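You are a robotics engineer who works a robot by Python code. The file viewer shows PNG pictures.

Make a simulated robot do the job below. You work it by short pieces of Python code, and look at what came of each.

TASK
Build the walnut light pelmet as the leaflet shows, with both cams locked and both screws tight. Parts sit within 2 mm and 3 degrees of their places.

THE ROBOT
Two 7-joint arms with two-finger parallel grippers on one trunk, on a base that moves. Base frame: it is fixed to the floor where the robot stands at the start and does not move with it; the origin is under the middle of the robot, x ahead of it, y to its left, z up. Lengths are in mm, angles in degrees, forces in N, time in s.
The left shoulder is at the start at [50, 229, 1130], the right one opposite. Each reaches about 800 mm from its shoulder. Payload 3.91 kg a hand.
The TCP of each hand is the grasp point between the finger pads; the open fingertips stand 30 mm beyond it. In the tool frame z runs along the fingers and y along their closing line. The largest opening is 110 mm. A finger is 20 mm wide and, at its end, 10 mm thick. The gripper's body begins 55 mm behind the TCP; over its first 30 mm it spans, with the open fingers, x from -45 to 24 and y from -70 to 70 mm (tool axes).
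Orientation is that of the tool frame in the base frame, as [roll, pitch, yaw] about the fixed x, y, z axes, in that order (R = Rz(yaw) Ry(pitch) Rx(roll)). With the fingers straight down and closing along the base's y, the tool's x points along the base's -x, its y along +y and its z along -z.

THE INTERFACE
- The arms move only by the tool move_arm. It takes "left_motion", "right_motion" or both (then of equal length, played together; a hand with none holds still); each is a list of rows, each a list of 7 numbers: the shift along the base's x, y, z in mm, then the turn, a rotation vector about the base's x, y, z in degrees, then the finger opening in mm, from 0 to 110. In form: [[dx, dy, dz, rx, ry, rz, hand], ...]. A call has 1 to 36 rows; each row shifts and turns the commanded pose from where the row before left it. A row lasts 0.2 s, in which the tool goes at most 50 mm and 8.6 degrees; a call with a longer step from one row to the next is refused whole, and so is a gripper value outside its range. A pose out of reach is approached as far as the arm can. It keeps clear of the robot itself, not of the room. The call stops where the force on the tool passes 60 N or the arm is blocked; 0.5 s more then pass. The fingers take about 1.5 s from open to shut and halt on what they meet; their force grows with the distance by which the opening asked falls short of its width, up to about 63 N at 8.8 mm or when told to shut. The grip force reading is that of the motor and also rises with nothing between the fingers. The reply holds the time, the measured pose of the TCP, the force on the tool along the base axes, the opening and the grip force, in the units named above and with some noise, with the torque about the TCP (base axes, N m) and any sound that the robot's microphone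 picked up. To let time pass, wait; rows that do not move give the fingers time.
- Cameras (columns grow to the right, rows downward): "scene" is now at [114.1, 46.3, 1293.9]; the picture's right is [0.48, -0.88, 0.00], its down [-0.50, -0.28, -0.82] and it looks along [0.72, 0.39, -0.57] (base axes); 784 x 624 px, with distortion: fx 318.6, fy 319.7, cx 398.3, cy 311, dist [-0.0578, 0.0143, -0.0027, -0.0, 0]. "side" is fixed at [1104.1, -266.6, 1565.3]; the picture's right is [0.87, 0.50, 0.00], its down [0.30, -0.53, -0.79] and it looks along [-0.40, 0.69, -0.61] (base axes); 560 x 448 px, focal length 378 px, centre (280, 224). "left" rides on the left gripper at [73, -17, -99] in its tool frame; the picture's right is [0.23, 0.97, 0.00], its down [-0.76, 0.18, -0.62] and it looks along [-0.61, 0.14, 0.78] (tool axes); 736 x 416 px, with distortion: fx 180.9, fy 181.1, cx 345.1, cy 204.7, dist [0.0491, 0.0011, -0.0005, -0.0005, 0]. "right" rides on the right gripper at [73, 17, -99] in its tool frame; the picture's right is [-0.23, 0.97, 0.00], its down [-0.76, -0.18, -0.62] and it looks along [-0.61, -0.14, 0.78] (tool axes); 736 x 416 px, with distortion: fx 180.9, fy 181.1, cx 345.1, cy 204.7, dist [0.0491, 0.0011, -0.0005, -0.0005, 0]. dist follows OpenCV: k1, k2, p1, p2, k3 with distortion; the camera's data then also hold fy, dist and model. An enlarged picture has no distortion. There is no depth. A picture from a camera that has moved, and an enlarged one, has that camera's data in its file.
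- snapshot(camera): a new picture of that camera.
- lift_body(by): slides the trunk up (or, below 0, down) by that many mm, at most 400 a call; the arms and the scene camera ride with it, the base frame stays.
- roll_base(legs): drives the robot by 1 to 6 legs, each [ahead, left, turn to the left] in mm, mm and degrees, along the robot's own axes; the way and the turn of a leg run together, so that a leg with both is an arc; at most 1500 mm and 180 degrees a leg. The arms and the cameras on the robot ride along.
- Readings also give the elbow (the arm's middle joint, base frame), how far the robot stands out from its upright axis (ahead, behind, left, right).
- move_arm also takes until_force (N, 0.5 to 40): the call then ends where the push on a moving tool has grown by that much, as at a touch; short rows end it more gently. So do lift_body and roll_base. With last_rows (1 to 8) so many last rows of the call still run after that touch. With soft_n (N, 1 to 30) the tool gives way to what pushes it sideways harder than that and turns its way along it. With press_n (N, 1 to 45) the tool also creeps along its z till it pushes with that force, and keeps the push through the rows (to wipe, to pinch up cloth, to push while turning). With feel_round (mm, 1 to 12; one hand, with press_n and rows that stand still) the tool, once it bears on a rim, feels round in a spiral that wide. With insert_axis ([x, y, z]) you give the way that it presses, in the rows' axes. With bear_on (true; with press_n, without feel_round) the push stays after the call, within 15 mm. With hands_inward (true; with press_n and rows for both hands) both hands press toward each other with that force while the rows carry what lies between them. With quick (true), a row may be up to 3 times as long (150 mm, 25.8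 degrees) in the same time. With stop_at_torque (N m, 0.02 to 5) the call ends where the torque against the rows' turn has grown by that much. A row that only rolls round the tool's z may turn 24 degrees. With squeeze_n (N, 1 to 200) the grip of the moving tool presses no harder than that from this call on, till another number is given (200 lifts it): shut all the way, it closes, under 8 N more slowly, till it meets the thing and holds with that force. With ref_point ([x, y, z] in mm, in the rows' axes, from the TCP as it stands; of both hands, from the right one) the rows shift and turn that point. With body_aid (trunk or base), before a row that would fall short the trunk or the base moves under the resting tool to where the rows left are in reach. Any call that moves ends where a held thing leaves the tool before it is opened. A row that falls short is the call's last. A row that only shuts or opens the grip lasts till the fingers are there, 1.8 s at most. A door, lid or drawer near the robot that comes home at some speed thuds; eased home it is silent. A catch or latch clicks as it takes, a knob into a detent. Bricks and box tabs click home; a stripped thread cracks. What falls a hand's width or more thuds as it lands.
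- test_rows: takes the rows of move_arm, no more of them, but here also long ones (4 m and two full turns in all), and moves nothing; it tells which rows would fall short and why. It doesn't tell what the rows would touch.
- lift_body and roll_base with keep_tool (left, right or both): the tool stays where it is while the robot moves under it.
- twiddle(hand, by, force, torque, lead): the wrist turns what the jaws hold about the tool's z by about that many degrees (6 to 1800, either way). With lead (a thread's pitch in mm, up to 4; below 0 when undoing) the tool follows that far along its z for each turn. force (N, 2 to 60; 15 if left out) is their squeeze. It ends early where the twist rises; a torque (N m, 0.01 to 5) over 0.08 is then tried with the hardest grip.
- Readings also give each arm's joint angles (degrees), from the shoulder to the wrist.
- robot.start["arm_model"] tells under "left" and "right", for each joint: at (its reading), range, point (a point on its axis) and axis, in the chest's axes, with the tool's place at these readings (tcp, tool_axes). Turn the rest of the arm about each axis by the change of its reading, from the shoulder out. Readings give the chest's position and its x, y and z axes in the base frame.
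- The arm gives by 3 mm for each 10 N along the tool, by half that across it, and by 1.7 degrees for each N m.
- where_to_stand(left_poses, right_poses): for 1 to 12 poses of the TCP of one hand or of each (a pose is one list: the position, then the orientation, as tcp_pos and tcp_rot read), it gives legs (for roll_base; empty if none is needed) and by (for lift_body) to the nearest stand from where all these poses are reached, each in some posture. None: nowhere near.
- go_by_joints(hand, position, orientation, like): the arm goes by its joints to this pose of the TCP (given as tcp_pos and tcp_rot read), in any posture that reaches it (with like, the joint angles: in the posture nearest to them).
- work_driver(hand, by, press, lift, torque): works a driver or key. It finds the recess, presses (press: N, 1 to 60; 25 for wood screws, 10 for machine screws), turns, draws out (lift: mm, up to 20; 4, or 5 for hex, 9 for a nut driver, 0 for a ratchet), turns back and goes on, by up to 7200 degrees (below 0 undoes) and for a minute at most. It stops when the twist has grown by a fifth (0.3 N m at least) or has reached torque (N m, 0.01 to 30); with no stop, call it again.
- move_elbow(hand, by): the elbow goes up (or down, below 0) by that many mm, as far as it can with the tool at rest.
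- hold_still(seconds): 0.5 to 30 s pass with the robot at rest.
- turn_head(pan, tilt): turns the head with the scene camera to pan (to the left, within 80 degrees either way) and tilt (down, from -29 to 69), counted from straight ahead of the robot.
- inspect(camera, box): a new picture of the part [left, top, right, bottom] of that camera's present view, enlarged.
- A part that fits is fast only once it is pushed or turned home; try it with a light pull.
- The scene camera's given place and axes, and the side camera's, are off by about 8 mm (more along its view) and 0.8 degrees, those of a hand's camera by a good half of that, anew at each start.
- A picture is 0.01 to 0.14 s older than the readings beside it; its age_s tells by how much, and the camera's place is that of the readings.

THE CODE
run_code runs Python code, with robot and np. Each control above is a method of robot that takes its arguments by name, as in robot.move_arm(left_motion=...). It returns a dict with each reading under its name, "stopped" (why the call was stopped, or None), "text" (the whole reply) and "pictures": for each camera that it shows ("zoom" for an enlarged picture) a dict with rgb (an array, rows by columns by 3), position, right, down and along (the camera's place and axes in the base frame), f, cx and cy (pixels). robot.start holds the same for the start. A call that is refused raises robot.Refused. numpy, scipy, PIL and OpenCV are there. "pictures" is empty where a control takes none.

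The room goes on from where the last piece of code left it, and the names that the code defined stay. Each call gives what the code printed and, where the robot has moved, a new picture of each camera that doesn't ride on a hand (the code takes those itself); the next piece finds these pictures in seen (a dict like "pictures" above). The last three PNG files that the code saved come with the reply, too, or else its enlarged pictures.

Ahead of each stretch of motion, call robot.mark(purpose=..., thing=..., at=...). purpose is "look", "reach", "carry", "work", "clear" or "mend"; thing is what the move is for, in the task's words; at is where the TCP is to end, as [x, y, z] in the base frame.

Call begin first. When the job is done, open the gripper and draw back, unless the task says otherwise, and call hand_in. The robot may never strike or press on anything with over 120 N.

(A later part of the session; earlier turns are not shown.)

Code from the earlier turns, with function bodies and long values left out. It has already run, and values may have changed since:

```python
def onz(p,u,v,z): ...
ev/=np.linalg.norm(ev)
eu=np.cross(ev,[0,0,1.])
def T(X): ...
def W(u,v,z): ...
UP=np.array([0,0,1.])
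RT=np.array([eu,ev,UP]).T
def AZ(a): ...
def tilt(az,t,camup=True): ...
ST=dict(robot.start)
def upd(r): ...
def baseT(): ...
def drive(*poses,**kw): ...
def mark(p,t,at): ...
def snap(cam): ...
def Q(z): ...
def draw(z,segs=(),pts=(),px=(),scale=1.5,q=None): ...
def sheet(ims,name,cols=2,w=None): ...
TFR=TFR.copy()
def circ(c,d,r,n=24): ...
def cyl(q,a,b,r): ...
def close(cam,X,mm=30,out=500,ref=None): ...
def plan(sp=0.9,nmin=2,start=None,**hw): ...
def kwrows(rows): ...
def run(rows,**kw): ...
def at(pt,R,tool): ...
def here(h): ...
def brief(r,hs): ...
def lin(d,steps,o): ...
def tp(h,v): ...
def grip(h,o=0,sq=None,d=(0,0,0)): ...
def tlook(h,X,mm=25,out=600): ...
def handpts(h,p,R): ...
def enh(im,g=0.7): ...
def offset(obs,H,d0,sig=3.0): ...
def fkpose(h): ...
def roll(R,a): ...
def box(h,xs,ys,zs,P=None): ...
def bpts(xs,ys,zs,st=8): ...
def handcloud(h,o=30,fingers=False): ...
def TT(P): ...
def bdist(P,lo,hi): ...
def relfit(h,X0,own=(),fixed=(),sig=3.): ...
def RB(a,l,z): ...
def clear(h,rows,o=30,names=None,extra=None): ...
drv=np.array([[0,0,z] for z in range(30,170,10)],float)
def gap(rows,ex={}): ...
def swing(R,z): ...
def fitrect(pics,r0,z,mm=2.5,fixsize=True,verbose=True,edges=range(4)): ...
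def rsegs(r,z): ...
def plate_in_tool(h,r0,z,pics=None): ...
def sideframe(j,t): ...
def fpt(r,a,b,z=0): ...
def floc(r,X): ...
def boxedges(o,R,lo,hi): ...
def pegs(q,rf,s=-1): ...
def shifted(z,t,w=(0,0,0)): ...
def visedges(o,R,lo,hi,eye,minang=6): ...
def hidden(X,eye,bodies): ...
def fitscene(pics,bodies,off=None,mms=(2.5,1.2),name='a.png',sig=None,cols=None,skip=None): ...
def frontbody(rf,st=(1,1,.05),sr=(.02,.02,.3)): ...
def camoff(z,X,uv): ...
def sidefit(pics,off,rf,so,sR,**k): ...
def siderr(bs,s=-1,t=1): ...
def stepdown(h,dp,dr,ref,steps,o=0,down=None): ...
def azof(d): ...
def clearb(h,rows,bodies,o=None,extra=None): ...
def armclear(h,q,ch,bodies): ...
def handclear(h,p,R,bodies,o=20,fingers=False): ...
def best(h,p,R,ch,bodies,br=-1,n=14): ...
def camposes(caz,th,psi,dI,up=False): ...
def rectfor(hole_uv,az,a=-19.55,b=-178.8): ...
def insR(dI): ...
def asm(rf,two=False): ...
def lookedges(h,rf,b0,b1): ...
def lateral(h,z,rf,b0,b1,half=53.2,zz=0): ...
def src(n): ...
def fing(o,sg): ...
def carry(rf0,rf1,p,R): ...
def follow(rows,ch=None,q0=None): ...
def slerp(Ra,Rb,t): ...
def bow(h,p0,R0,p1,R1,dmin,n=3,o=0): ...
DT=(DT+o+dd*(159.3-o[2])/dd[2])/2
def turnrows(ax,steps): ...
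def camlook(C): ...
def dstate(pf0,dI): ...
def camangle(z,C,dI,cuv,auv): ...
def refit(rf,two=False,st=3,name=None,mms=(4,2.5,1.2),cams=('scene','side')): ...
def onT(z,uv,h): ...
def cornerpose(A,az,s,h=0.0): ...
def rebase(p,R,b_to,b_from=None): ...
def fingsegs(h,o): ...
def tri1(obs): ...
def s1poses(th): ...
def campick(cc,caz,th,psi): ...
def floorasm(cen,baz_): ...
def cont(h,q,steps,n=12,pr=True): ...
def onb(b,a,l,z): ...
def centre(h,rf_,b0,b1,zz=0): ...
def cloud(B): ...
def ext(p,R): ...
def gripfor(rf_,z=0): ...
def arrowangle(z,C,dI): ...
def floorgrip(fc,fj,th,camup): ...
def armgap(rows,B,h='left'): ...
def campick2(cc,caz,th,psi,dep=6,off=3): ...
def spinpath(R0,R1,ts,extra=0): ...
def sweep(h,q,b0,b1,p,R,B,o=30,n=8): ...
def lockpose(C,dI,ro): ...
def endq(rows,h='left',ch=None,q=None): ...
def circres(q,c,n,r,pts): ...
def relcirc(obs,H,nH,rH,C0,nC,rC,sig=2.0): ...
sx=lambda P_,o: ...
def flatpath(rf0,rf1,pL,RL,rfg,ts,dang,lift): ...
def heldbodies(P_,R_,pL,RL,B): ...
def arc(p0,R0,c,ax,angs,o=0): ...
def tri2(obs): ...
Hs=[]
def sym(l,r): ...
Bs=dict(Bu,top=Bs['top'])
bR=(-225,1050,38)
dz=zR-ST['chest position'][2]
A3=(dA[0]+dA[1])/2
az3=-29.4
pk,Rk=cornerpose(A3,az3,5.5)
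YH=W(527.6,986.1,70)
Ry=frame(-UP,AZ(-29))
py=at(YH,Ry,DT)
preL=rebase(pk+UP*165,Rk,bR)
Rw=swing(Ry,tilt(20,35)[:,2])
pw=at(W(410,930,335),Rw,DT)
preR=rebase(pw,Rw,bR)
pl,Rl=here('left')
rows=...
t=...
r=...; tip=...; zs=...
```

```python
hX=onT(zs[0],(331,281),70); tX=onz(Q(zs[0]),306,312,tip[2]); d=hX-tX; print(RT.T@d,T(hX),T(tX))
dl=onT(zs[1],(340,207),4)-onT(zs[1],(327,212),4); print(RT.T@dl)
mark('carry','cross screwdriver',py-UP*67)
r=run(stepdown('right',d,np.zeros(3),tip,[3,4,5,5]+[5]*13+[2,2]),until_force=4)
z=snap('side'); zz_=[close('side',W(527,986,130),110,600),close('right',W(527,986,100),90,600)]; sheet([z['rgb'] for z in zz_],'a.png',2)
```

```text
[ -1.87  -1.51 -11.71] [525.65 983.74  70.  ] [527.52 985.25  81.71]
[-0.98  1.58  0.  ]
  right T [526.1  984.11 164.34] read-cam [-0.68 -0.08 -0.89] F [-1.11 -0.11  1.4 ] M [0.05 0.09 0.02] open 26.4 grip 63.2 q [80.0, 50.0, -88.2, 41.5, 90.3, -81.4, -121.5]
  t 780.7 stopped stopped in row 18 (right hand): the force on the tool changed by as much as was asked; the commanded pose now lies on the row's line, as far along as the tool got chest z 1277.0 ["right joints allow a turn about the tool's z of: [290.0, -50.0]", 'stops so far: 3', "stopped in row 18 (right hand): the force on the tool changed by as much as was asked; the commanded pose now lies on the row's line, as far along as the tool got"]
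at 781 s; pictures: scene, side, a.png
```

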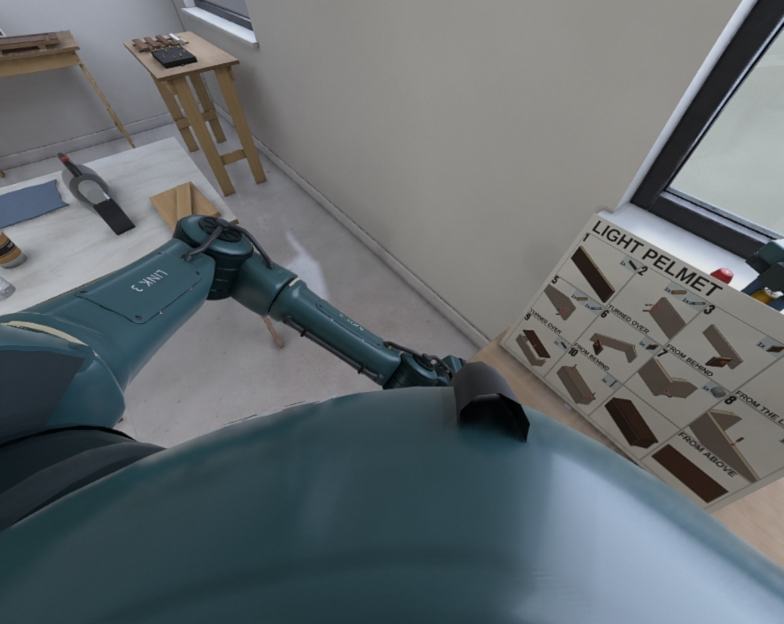

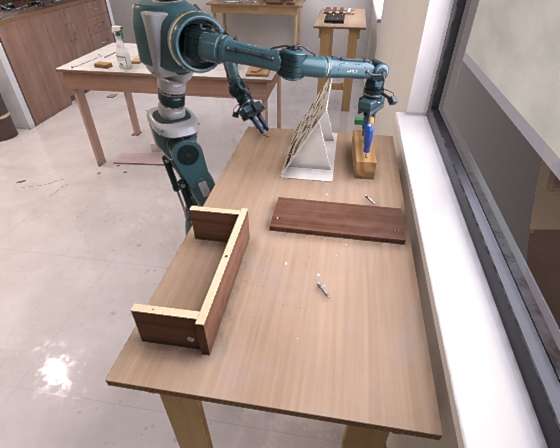

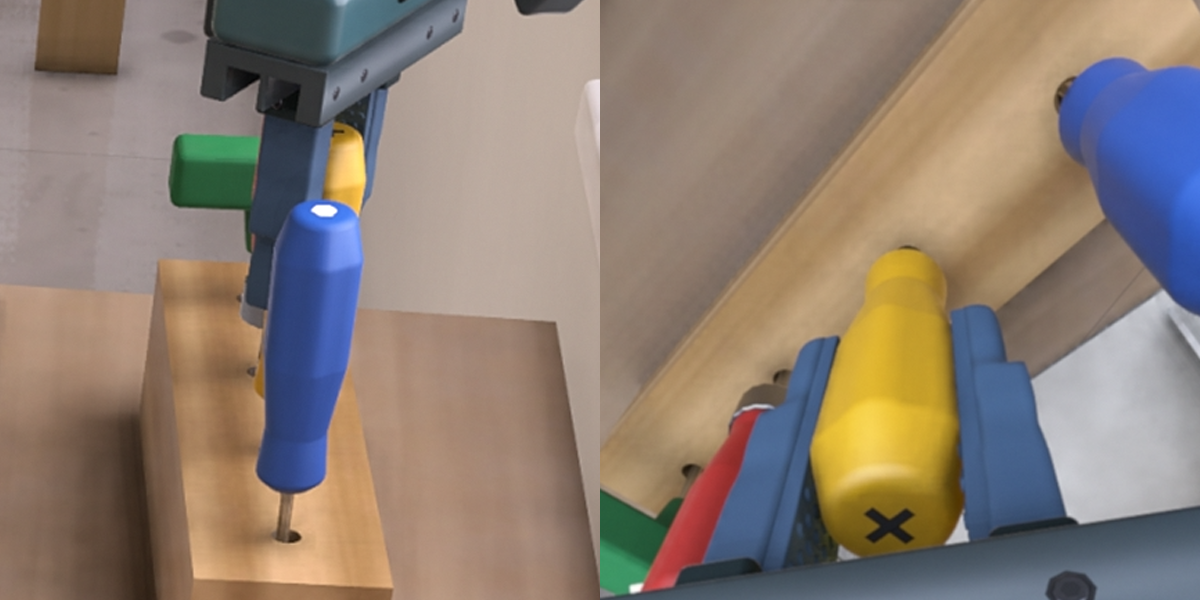

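```python
mark('clear','cross screwdriver',here('right')[0]+UP*80)
r=grip('right',42)
mark('reach','long dowel',pk)
r=run(stepdown('left',dl*0.8,np.zeros(3),here('left')[0],[3,3,3,2,2,1.5,1,1],o=18),until_force=2.5)
r=grip('left',0,sq=45,d=(0,0,0.4))
zs=[close('left',A3+AZ(az3)*10+UP*5,30,600),close('side',A3+AZ(az3)*10+UP*5,30,600),close('right',W(527,986,130),90,600)]
sheet([enh(z['rgb']) for z in zs],'a.png',3)
```

```text
right T [526.16 983.81 164.28] read-cam [-0.65 -0.13 -0.83] F [ 0.44  0.58 -0.2 ] M [-0.03 -0.01  0.03] open 41.5 grip 0.1 q [80.0, 50.0, -88.2, 41.6, 90.3, -81.4, -121.5]
  t 781.3 stopped None chest z 1277.1 ['left_mean force: [0.01, -0.15, 0.16]', 'right_mean force: [-0.24, 0.73, -0.22]', "right joints allow a turn about the tool's z of: [290.0, -50.0]", 'stops so far: 3']
  left T [  86.72 1198.32   27.24] read-cam [-0.51 -1.54  0.52] F [-0.37 -0.39  0.5 ] M [-0.02 -0.02 -0.02] open 17.8 grip 0.0 q [66.1, 18.0, -119.4, 104.6, 8.6, -32.9, 66.5]
  t 783.6 stopped stopped in row 8 (left hand): the force on the tool changed by as much as was asked; the commanded pose now lies on the row's line, as far along as the tool got chest z 1277.1 ["left joints allow a turn about the tool's z of: [290.0, -200.0]", 'stops so far: 3', "stopped in row 8 (left hand): the force on the tool changed by as much as was asked; the commanded pose now lies on the row's line, as far along as the tool got"]
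  left T [  87.63 1198.95   28.68] read-cam [-1.58 -2.32 -0.42] F [ 0.17 -0.39  0.4 ] M [ 0.02 -0.01 -0.02] open 6.2 grip 44.3 q [66.1, 18.1, -119.3, 104.7, 8.6, -33.0, 66.5]
  t 784.5 stopped None chest z 1277.1 ["left joints allow a turn about the tool's z of: [290.0, -200.0]", 'stops so far: 3']
at 784 s; pictures: scene, side, a.png
```

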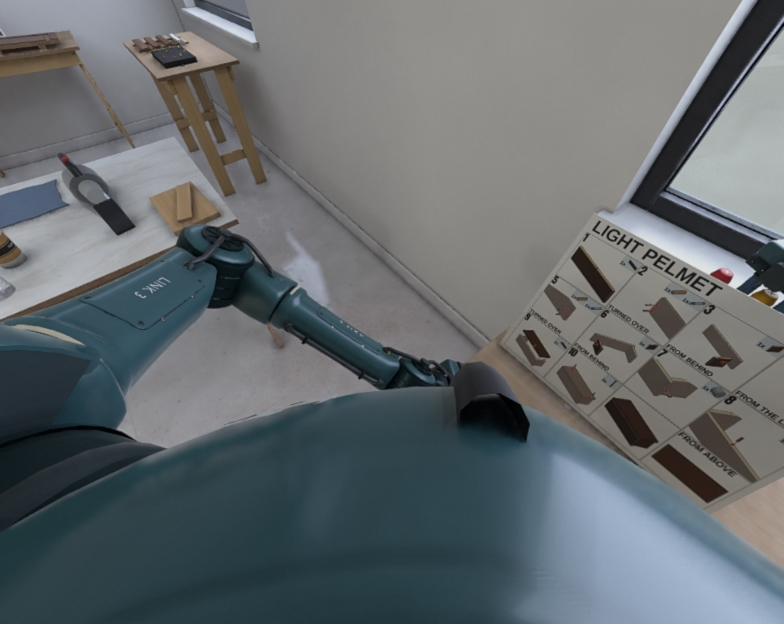

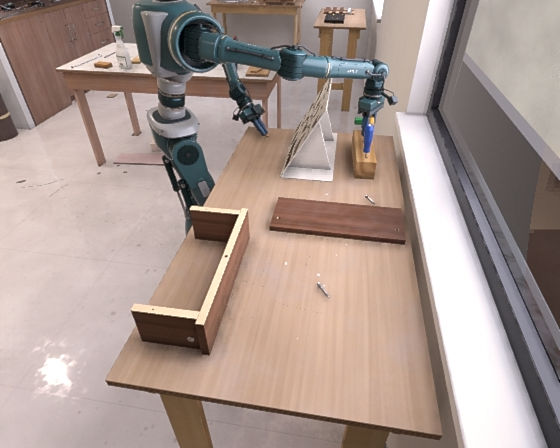

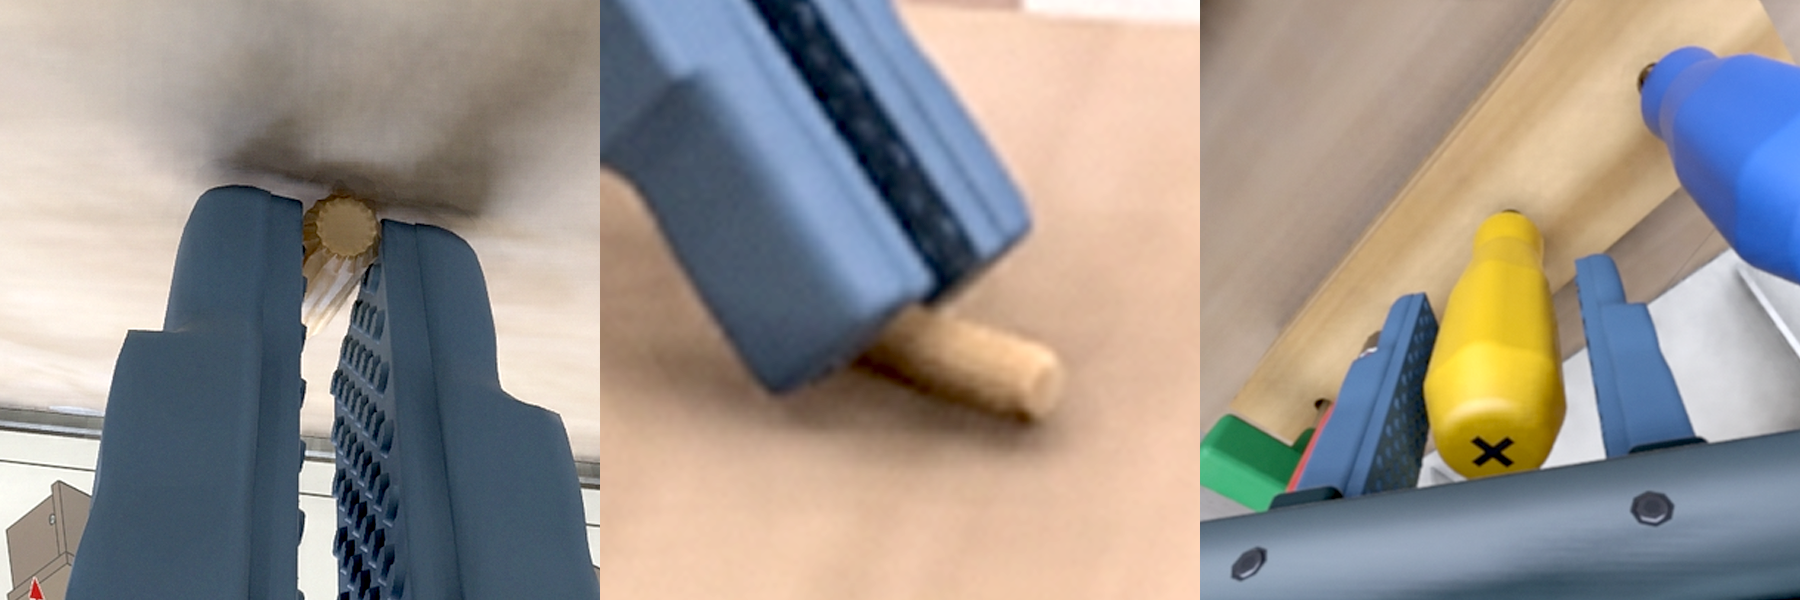

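```python
zs=[close('right',W(529.9,918,76),16,600),close('right',W(520.5,1121.7,85),30,600),close('side',W(529.9,918,76),16,600),close('side',W(535,757,5),16,600),close('side',W(404,329,5),16,600),close('side',W(520.5,1121.7,115),60,600)]
sheet([enh(z['rgb']) for z in zs],'a.png',3)
```

```text
at 784 s; pictures: a.png
```

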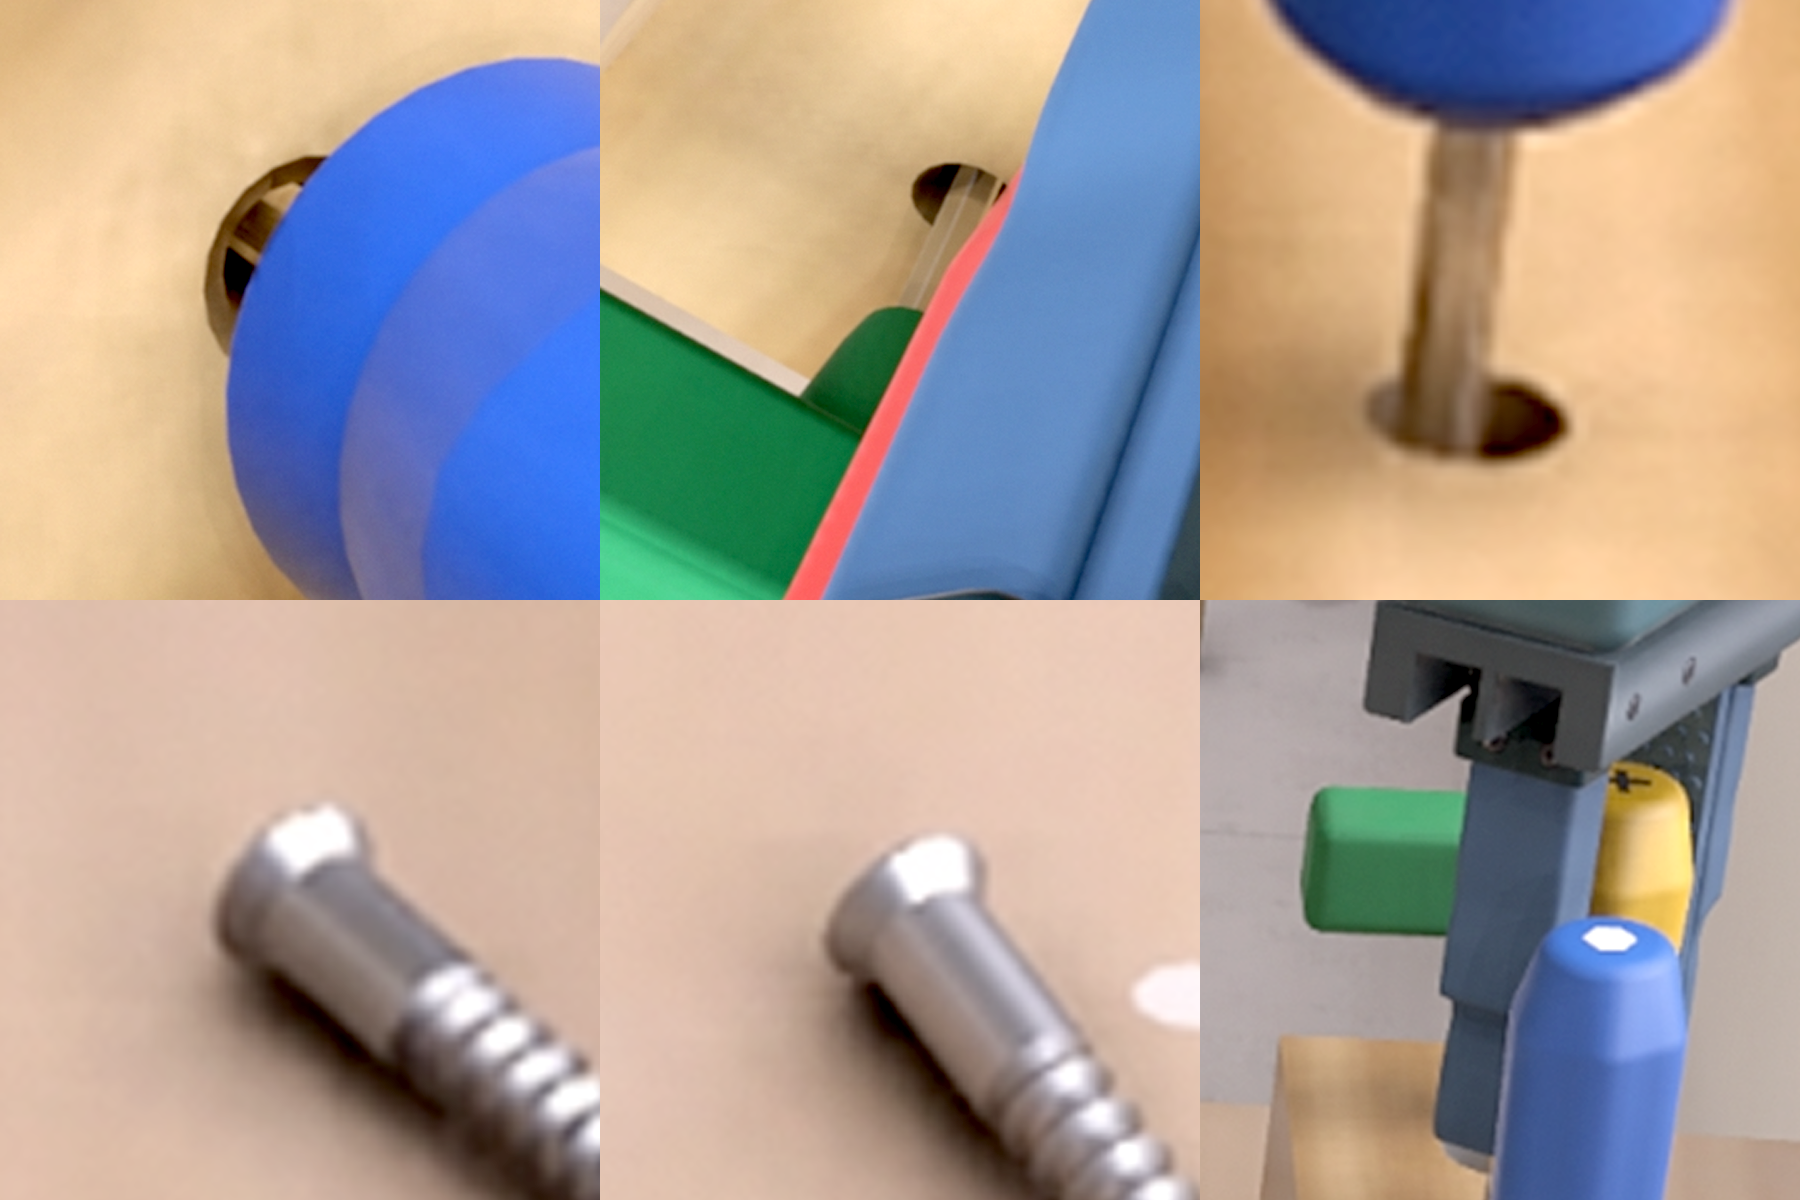

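```python
Bs['xyel']=dict(o=TFR,R=RT,lo=(511,970,70),hi=(542,1001,199))
pl,Rl=here('left'); pr,Rr=here('right'); b0=baseT(); zc=ST['chest position'][2]
dloc=[Rk.T@(A3+AZ(az3)*s_-pk) for s_ in(0,30)]; print(dloc)
HD=Hs[0].copy(); bD=(-270,330,0); RD=tilt(-90,45,True); pD=at(HD,RD,dloc[1]); print(RT.T@(RD@(dloc[1]-dloc[0])),T(pD))
preL=rebase(pD+UP*60,RD,bD); a0=spinpath(Rl,preL[1],[(0,0)])[1]; print(a0,T(preL[0]))
Rs,a=spinpath(Rl,preL[1],[(0,0.03),(0.4,0.4),(0.7,0.7),(1,1)],360 if a0<0 else 0)
wl=[(pl+UP*35,Rs[0],0),(pl*0.7+preL[0]*0.3+UP*75,Rs[1],0),(pl*0.35+preL[0]*0.65+UP*45,Rs[2],0),(preL[0],Rs[3],0)]
Rw=roll(tilt(b0[2],35),40); pw=RB(390,-300,385)
wr=[(pr+UP*85-Rr[:,1]*2,Rr,42),(pr+UP*175-eu*45,slerp(Rr,Rw,0.2),42),(pr+UP*215-eu*140+ev*20,slerp(Rr,Rw,0.6),20),(pw,Rw,0)]
rows=plan(sp=0.95,left=wl,right=wr); print(len(rows['left']),np.round(rows['right'][:,6])); clearb('right',rows,Bs); armgap(rows,Bs,'right'); clearb('left',rows,Bs); gap(rows); follow(rows); print(robot.test_rows(**kwrows(rows))['text'])
```

```text
[array([11.06, -0.  , 23.28]), array([-10.15,  -0.  ,  44.5 ])]
[ -0.  -0. -30.] [181.24 311.14 145.22]
-164.19321593931195 [ 136.02 1316.46  205.22]
29 [42. 42. 42. 42. 42. 42. 42. 42. 42. 42. 42. 42. 41. 37. 34. 30. 27. 24. 20. 18. 15. 13. 11.  8.  6.  4.  2.  0.  0.]
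x-1 x0 x0 x0 x0 x11 x27 x42 x56 x71 x85 l84 l78 l73 l68 l64 l62 l62 l65 l68 l70 l72 l73 l74 l75 l76 l79 l81 l82
arm [54, 61, 72, 83, 91, 98, 104, 111, 117, 124, 130, 136, 142, 147, 152, 157, 160, 164, 168, 171, 174, 176, 177, 179, 181, 182, 183, 183, 183]
t8 t30 t43 t51 t60 t69 t79 t88 t97 l95 l93 l91 l90 l88 l87 l86 l86 l86 l84 l82 l80 l79 l78 l78 l78 l79 l80 l81 l81
gap [461, 454, 453, 454, 455, 455, 454, 451, 445, 439, 434, 428, 422, 413, 401, 388, 377, 366, 356, 347, 338, 327, 309, 293, 278, 265, 255, 250, 248]
   left [  68.   18. -120.  106.    9.  -33.   66.] 0.0 el [-163. 1493.  314.]
   left [  88.   15. -130.  113.    9.  -27.   50.] 0.0 el [-133. 1501.  413.]
   left [ 104.   12. -137.  115.   -0.  -17.   34.] 0.0 el [-124. 1487.  496.]
   left [ 110.   14. -139.  112.  -18.   -6.   18.] 0.0 el [-137. 1488.  528.]
   left [ 108.   20. -134.  108.  -39.    7.   -3.] 0.0 el [-162. 1512.  516.]
   left [  98.   29. -120.  101.  -53.   24.  -35.] 0.0 el [-192. 1539.  468.]
   left [  96.   30. -115.   99.  -55.   28.  -46.] 0.0 el [-197. 1542.  456.]
   right [  80.   50.  -88.   42.   90.  -82. -121.] 0.0 el [259. 853. 401.]
   right [  88.   53.  -88.   47.   89.  -90. -119.] 0.0 el [259. 841. 431.]
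   right [  96.   62.  -86.   66.   88.  -94. -113.] 0.0 el [245. 793. 454.]
   right [ 100.   73.  -83.   92.   87.  -94. -106.] 0.0 el [218. 739. 458.]
   right [102.  80. -80. 114.  86. -89. -98.] 0.0 el [195. 706. 454.]
   right [103.  82. -79. 132.  82. -86. -88.] 0.0 el [190. 700. 454.]
   right [103.  81. -78. 137.  81. -86. -84.] 0.0 el [192. 702. 456.]
every row is in reach
at 784 s; pictures: scene, side
```

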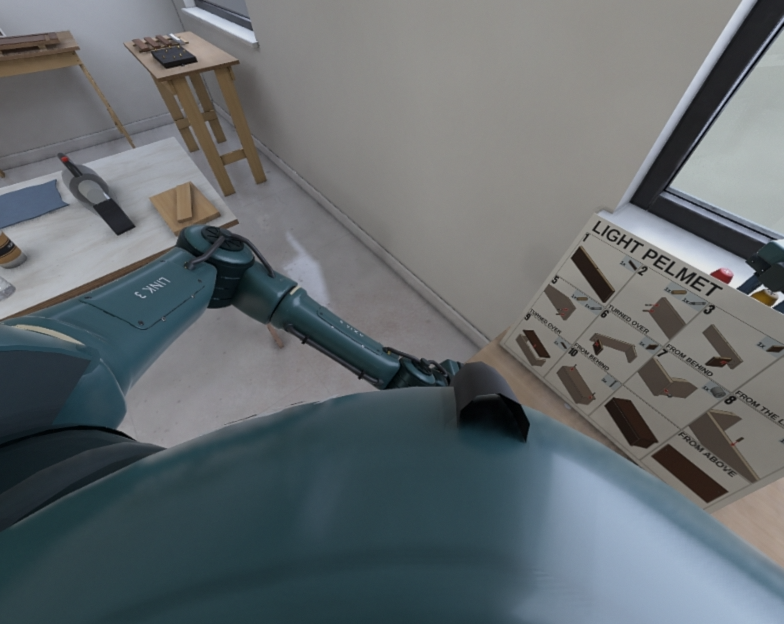

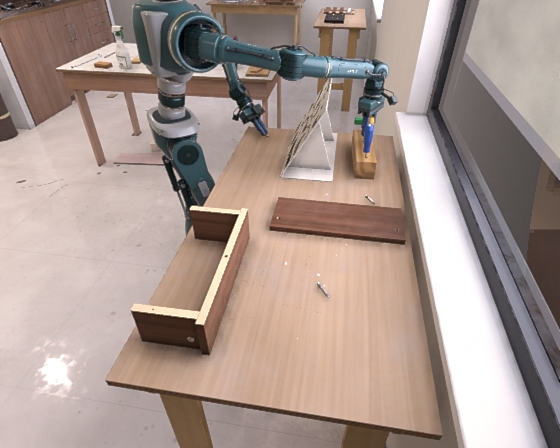

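```python
mark('carry','long dowel',pD)
r=run(rows)
z,q=tlook('left',(0,0,34),28,600); im1=draw(z,segs=cyl(q,dloc[0],dloc[1],4),q=q,scale=1)
z2=close('side',W(527,986,130),130,600)
sheet([enh(im1),z2['rgb']],'a.png',2)
if not r['stopped'] and r['left_opening']>5:
    r=drive((-320,820,24),bD); print(T(tp('left',dloc[1])))
```

```text
left T [ 134.73 1315.73  204.78] read-cam [ 0.04 -1.57 -0.03] F [-0.19  0.07  0.5 ] M [0.01 0.03 0.03] open 6.2 grip 43.9 q [97.4, 29.6, -117.0, 100.1, -53.5, 27.3, -46.4]
  right T [ 261.7  1058.59  384.93] read-cam [ 0.82 -0.53 -0.78] F [-0.68  1.01 -0.6 ] M [ 0.02 -0.02 -0.02] open 0.0 grip 46.5 q [105.5, 80.6, -80.2, 136.3, 81.3, -86.0, -84.1]
  t 790.6 stopped None chest z 1274.7 ["left joints allow a turn about the tool's z of: [140.0, -280.0]", "right joints allow a turn about the tool's z of: [250.0, -80.0]", 'stops so far: 3']
drive [[-197. -153.  -14.]
 [ -53. -493.  -24.]] -> [-264.53  326.94   -0.37] None
[179.33 288.96 166.78]
at 797 s; pictures: scene, side, a.png
```

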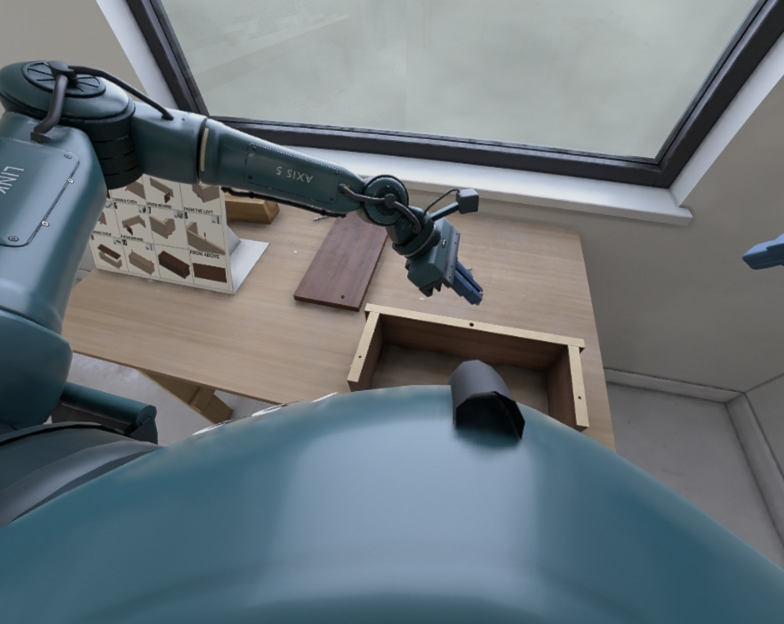

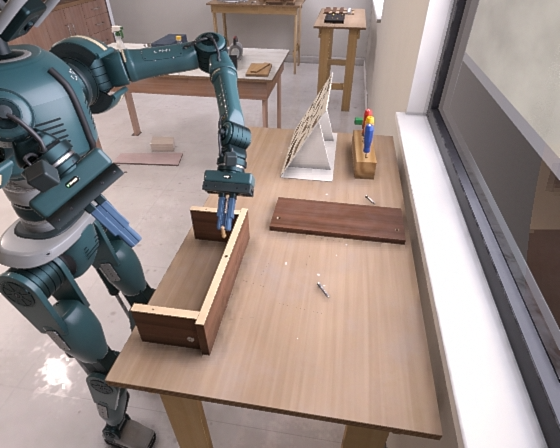

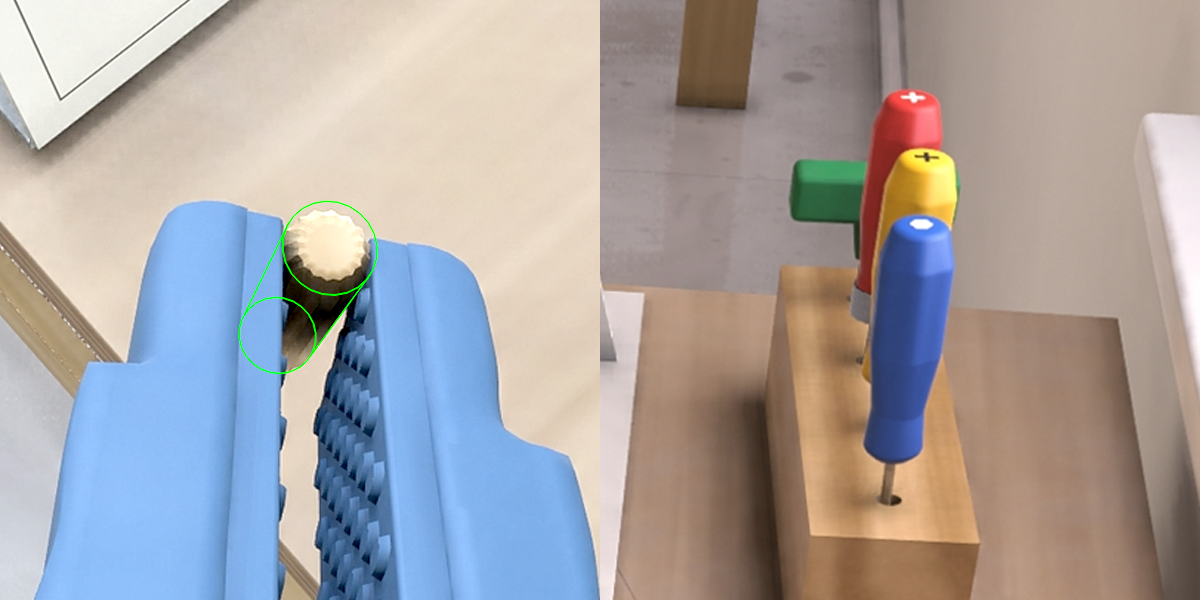

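```python
r=run(plan(sp=0.5,left=[(pD+UP*6,RD,0)]))
e0,e1=tp('left',dloc[0]),tp('left',dloc[1])
zs=[close(c,HD+UP*10,22,800) for c in('scene','side')]
sheet([enh(draw(z,segs=circ(HD,UP,4)+cyl(Q(z),e0,e1,4),scale=1)) for z in zs]+[enh(z['rgb']) for z in zs],'a.png',2)
```

```text
left T [182.16 310.75 150.27] read-cam [-0.86 -0.84  0.48] F [ 0.29 -1.19 -0.7 ] M [-0.02  0.01 -0.01] open 6.2 grip 43.8 q [89.7, 27.6, -117.2, 95.4, -55.4, 24.6, -50.4]
  t 798.5 stopped None chest z 1274.9 ["left joints allow a turn about the tool's z of: [130.0, -290.0]", 'stops so far: 3']
at 799 s; pictures: scene, side, a.png
```

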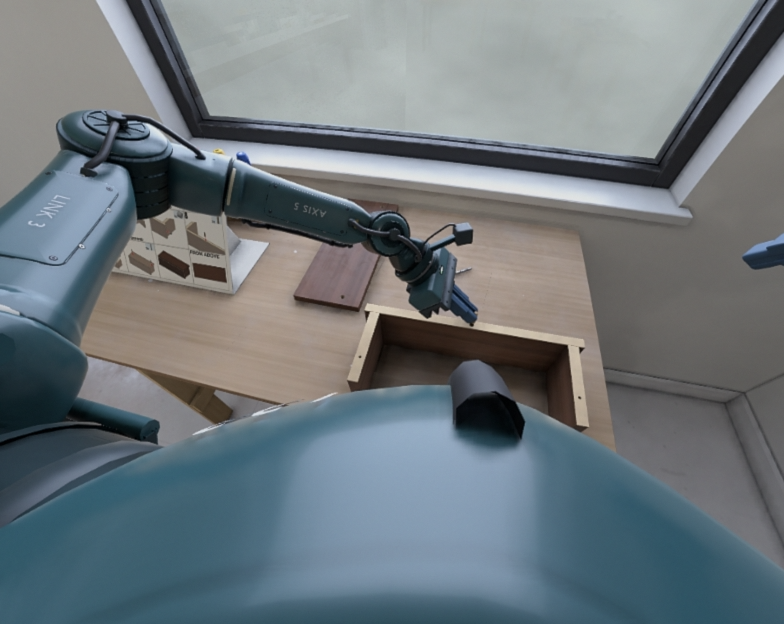

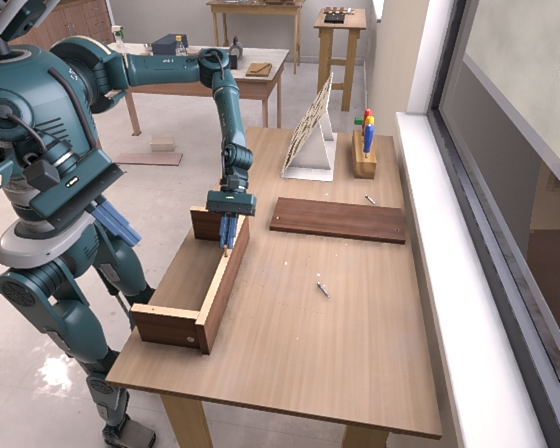

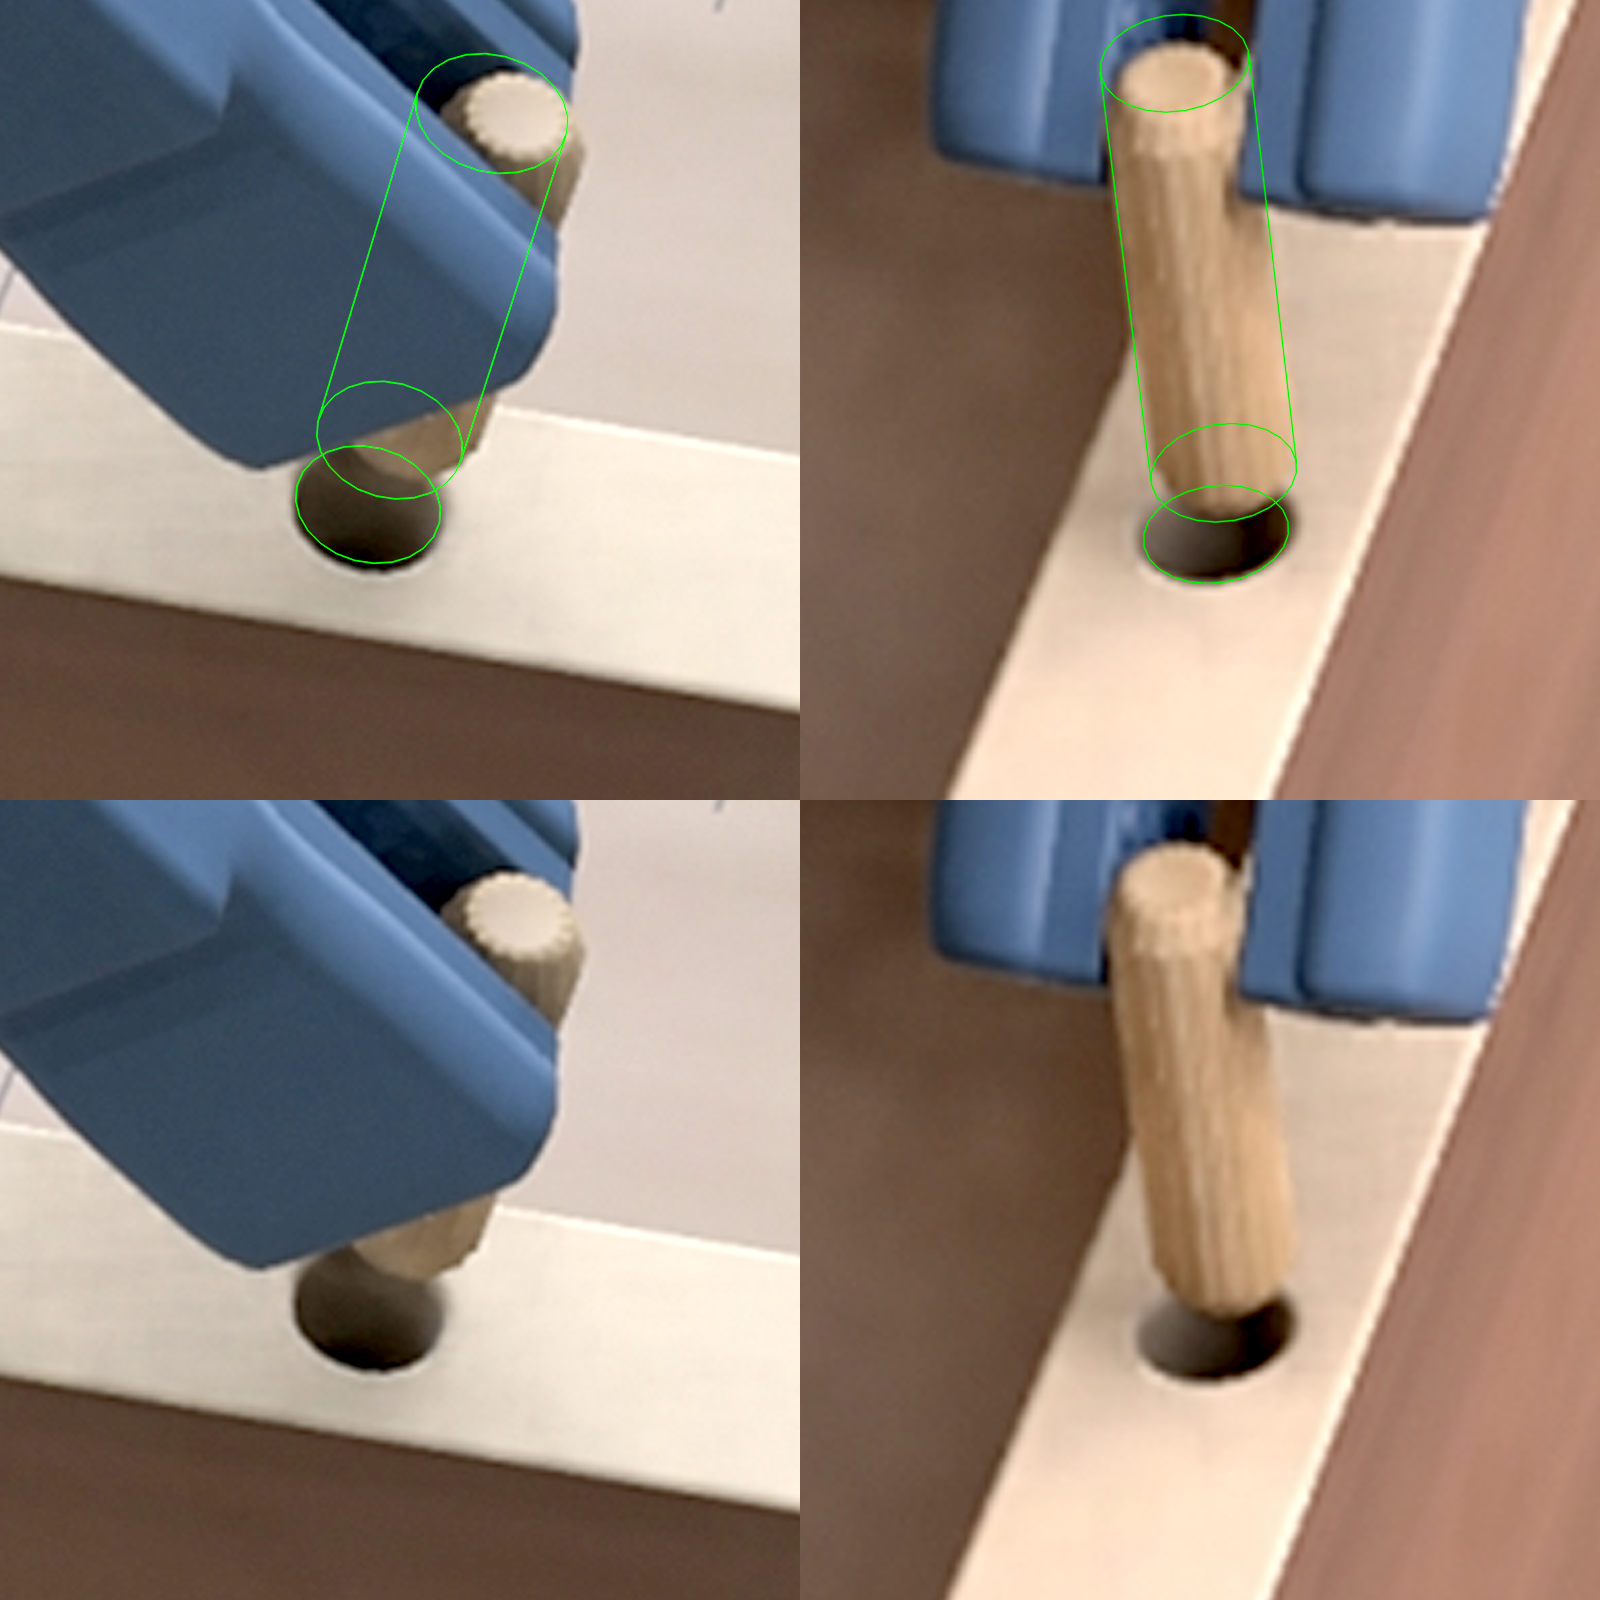

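```python
dt=offset([(zs[0],(368,510),(516,115)),(zs[1],(416,534),(373,80))],HD,HD-e0)
db=offset([(zs[0],(368,510),(408,427)),(zs[1],(416,534),(425,474))],HD,HD-e1)
print('axis',RT.T@(db-dt))
d=db*0.7+0.3*(dt+UP*29.3)
r=run(stepdown('left',d,np.zeros(3),e1,[0.8,0.8,1.5,2,2,2,2,2,2,1.5]),until_force=9)
zs=[close(c,HD+UP*10,22,700) for c in('scene','side')]
sheet([enh(z['rgb']) for z in zs],'a.png',2)
```

```text
offset [ -1.36   1.65 -35.03] prior [ -0.98   0.35 -34.96] res [ 0.29  0.58  0.5  -0.46 -0.27  0.36 -0.02]
offset [-1.53  1.14 -5.92] prior [-0.96  0.24 -4.96] res [ 0.48  0.93  0.8  -0.69 -0.28  0.21 -0.32]
axis [-0.17 -0.51 29.11]
  left T [180.8  312.39 140.36] read-cam [-0.97  0.66 -0.7 ] F [ 0.15 -0.17  0.3 ] M [-0.05  0.03 -0.02] open 6.2 grip 43.8 q [87.7, 28.1, -116.9, 95.0, -55.8, 23.9, -51.7]
  t 801.1 stopped stopped in row 10 (left hand): the force on the tool changed by as much as was asked; the commanded pose now lies on the row's line, as far along as the tool got chest z 1274.7 ["left joints allow a turn about the tool's z of: [130.0, -290.0]", 'stops so far: 3', "stopped in row 10 (left hand): the force on the tool changed by as much as was asked; the commanded pose now lies on the row's line, as far along as the tool got"]
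at 801 s; pictures: scene, side, a.png
```

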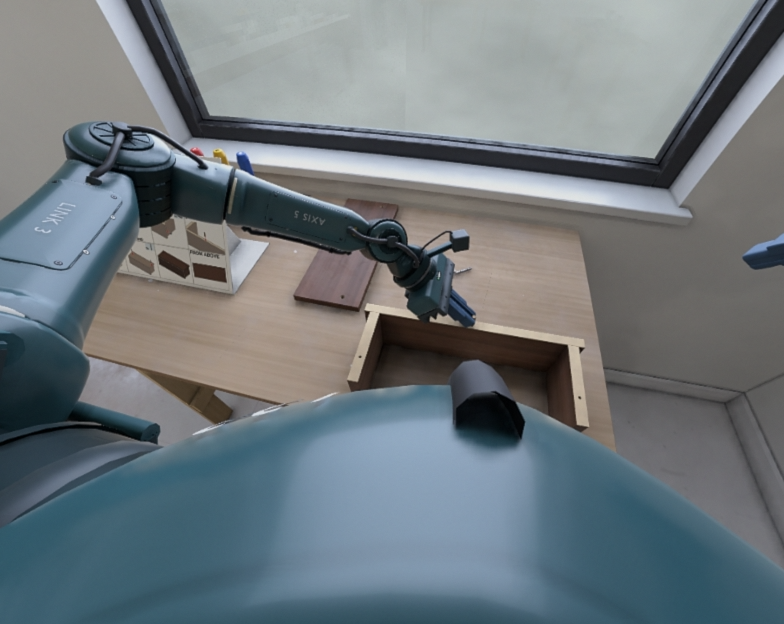

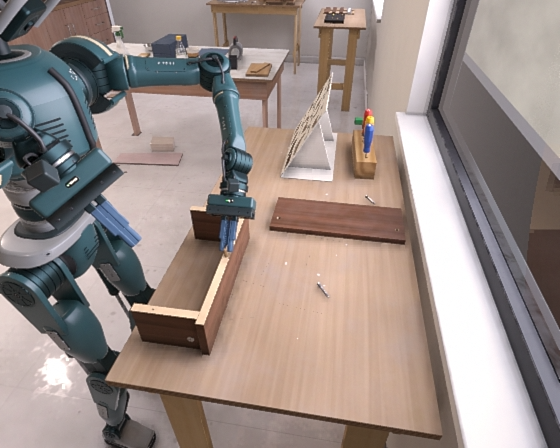

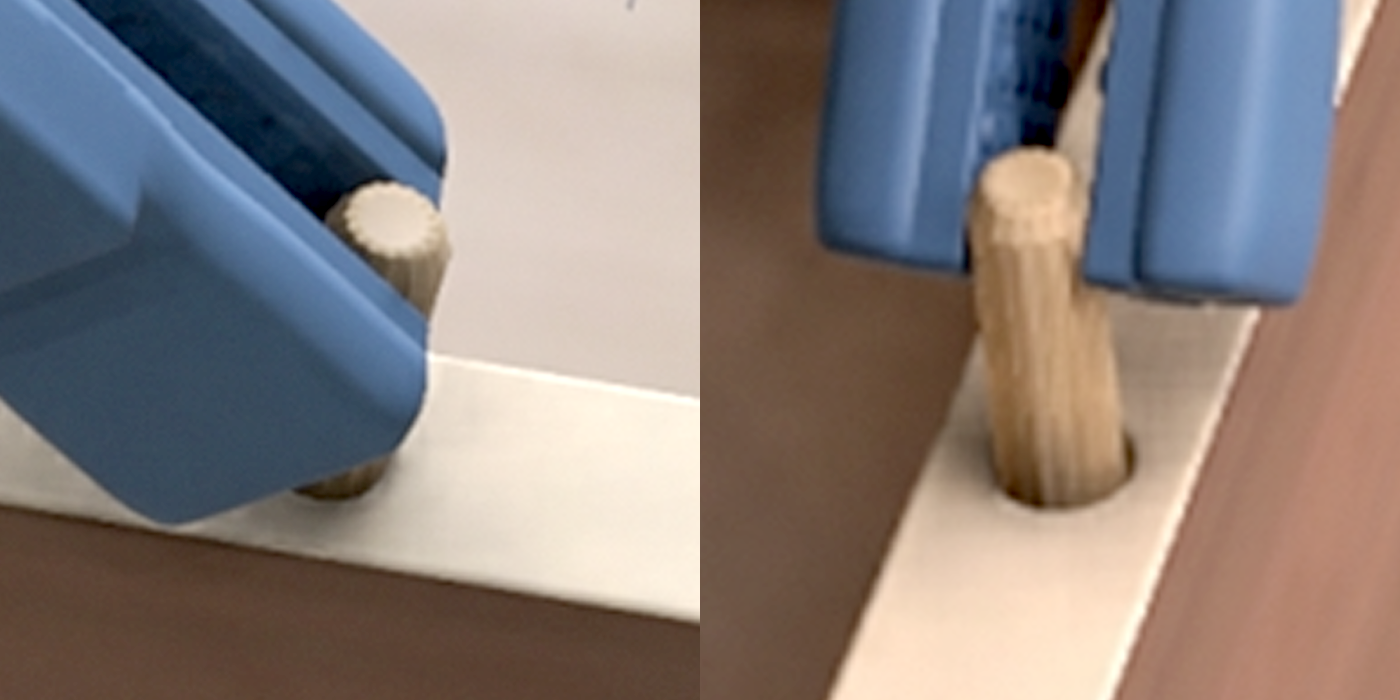

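```python
mark('work','long dowel',here('left')[0]-UP*5)
r=run({'left':lin(-UP,[2]*6,0)},until_force=18)
zs=[close(c,HD+UP*10,22,700) for c in('scene','side')]
sheet([enh(z['rgb']) for z in zs],'a.png',2)
```

```text
left T [180.68 312.66 137.35] read-cam [-0.81 -0.05 -0.49] F [-2.92  3.81 16.  ] M [-0.33  0.09 -0.04] open 6.2 grip 44.5 q [86.6, 28.1, -116.2, 94.2, -55.8, 24.0, -52.9]
  t 802.7 stopped None chest z 1274.5 ["left joints allow a turn about the tool's z of: [130.0, -290.0]", 'stops so far: 3']
at 803 s; pictures: scene, side, a.png
```

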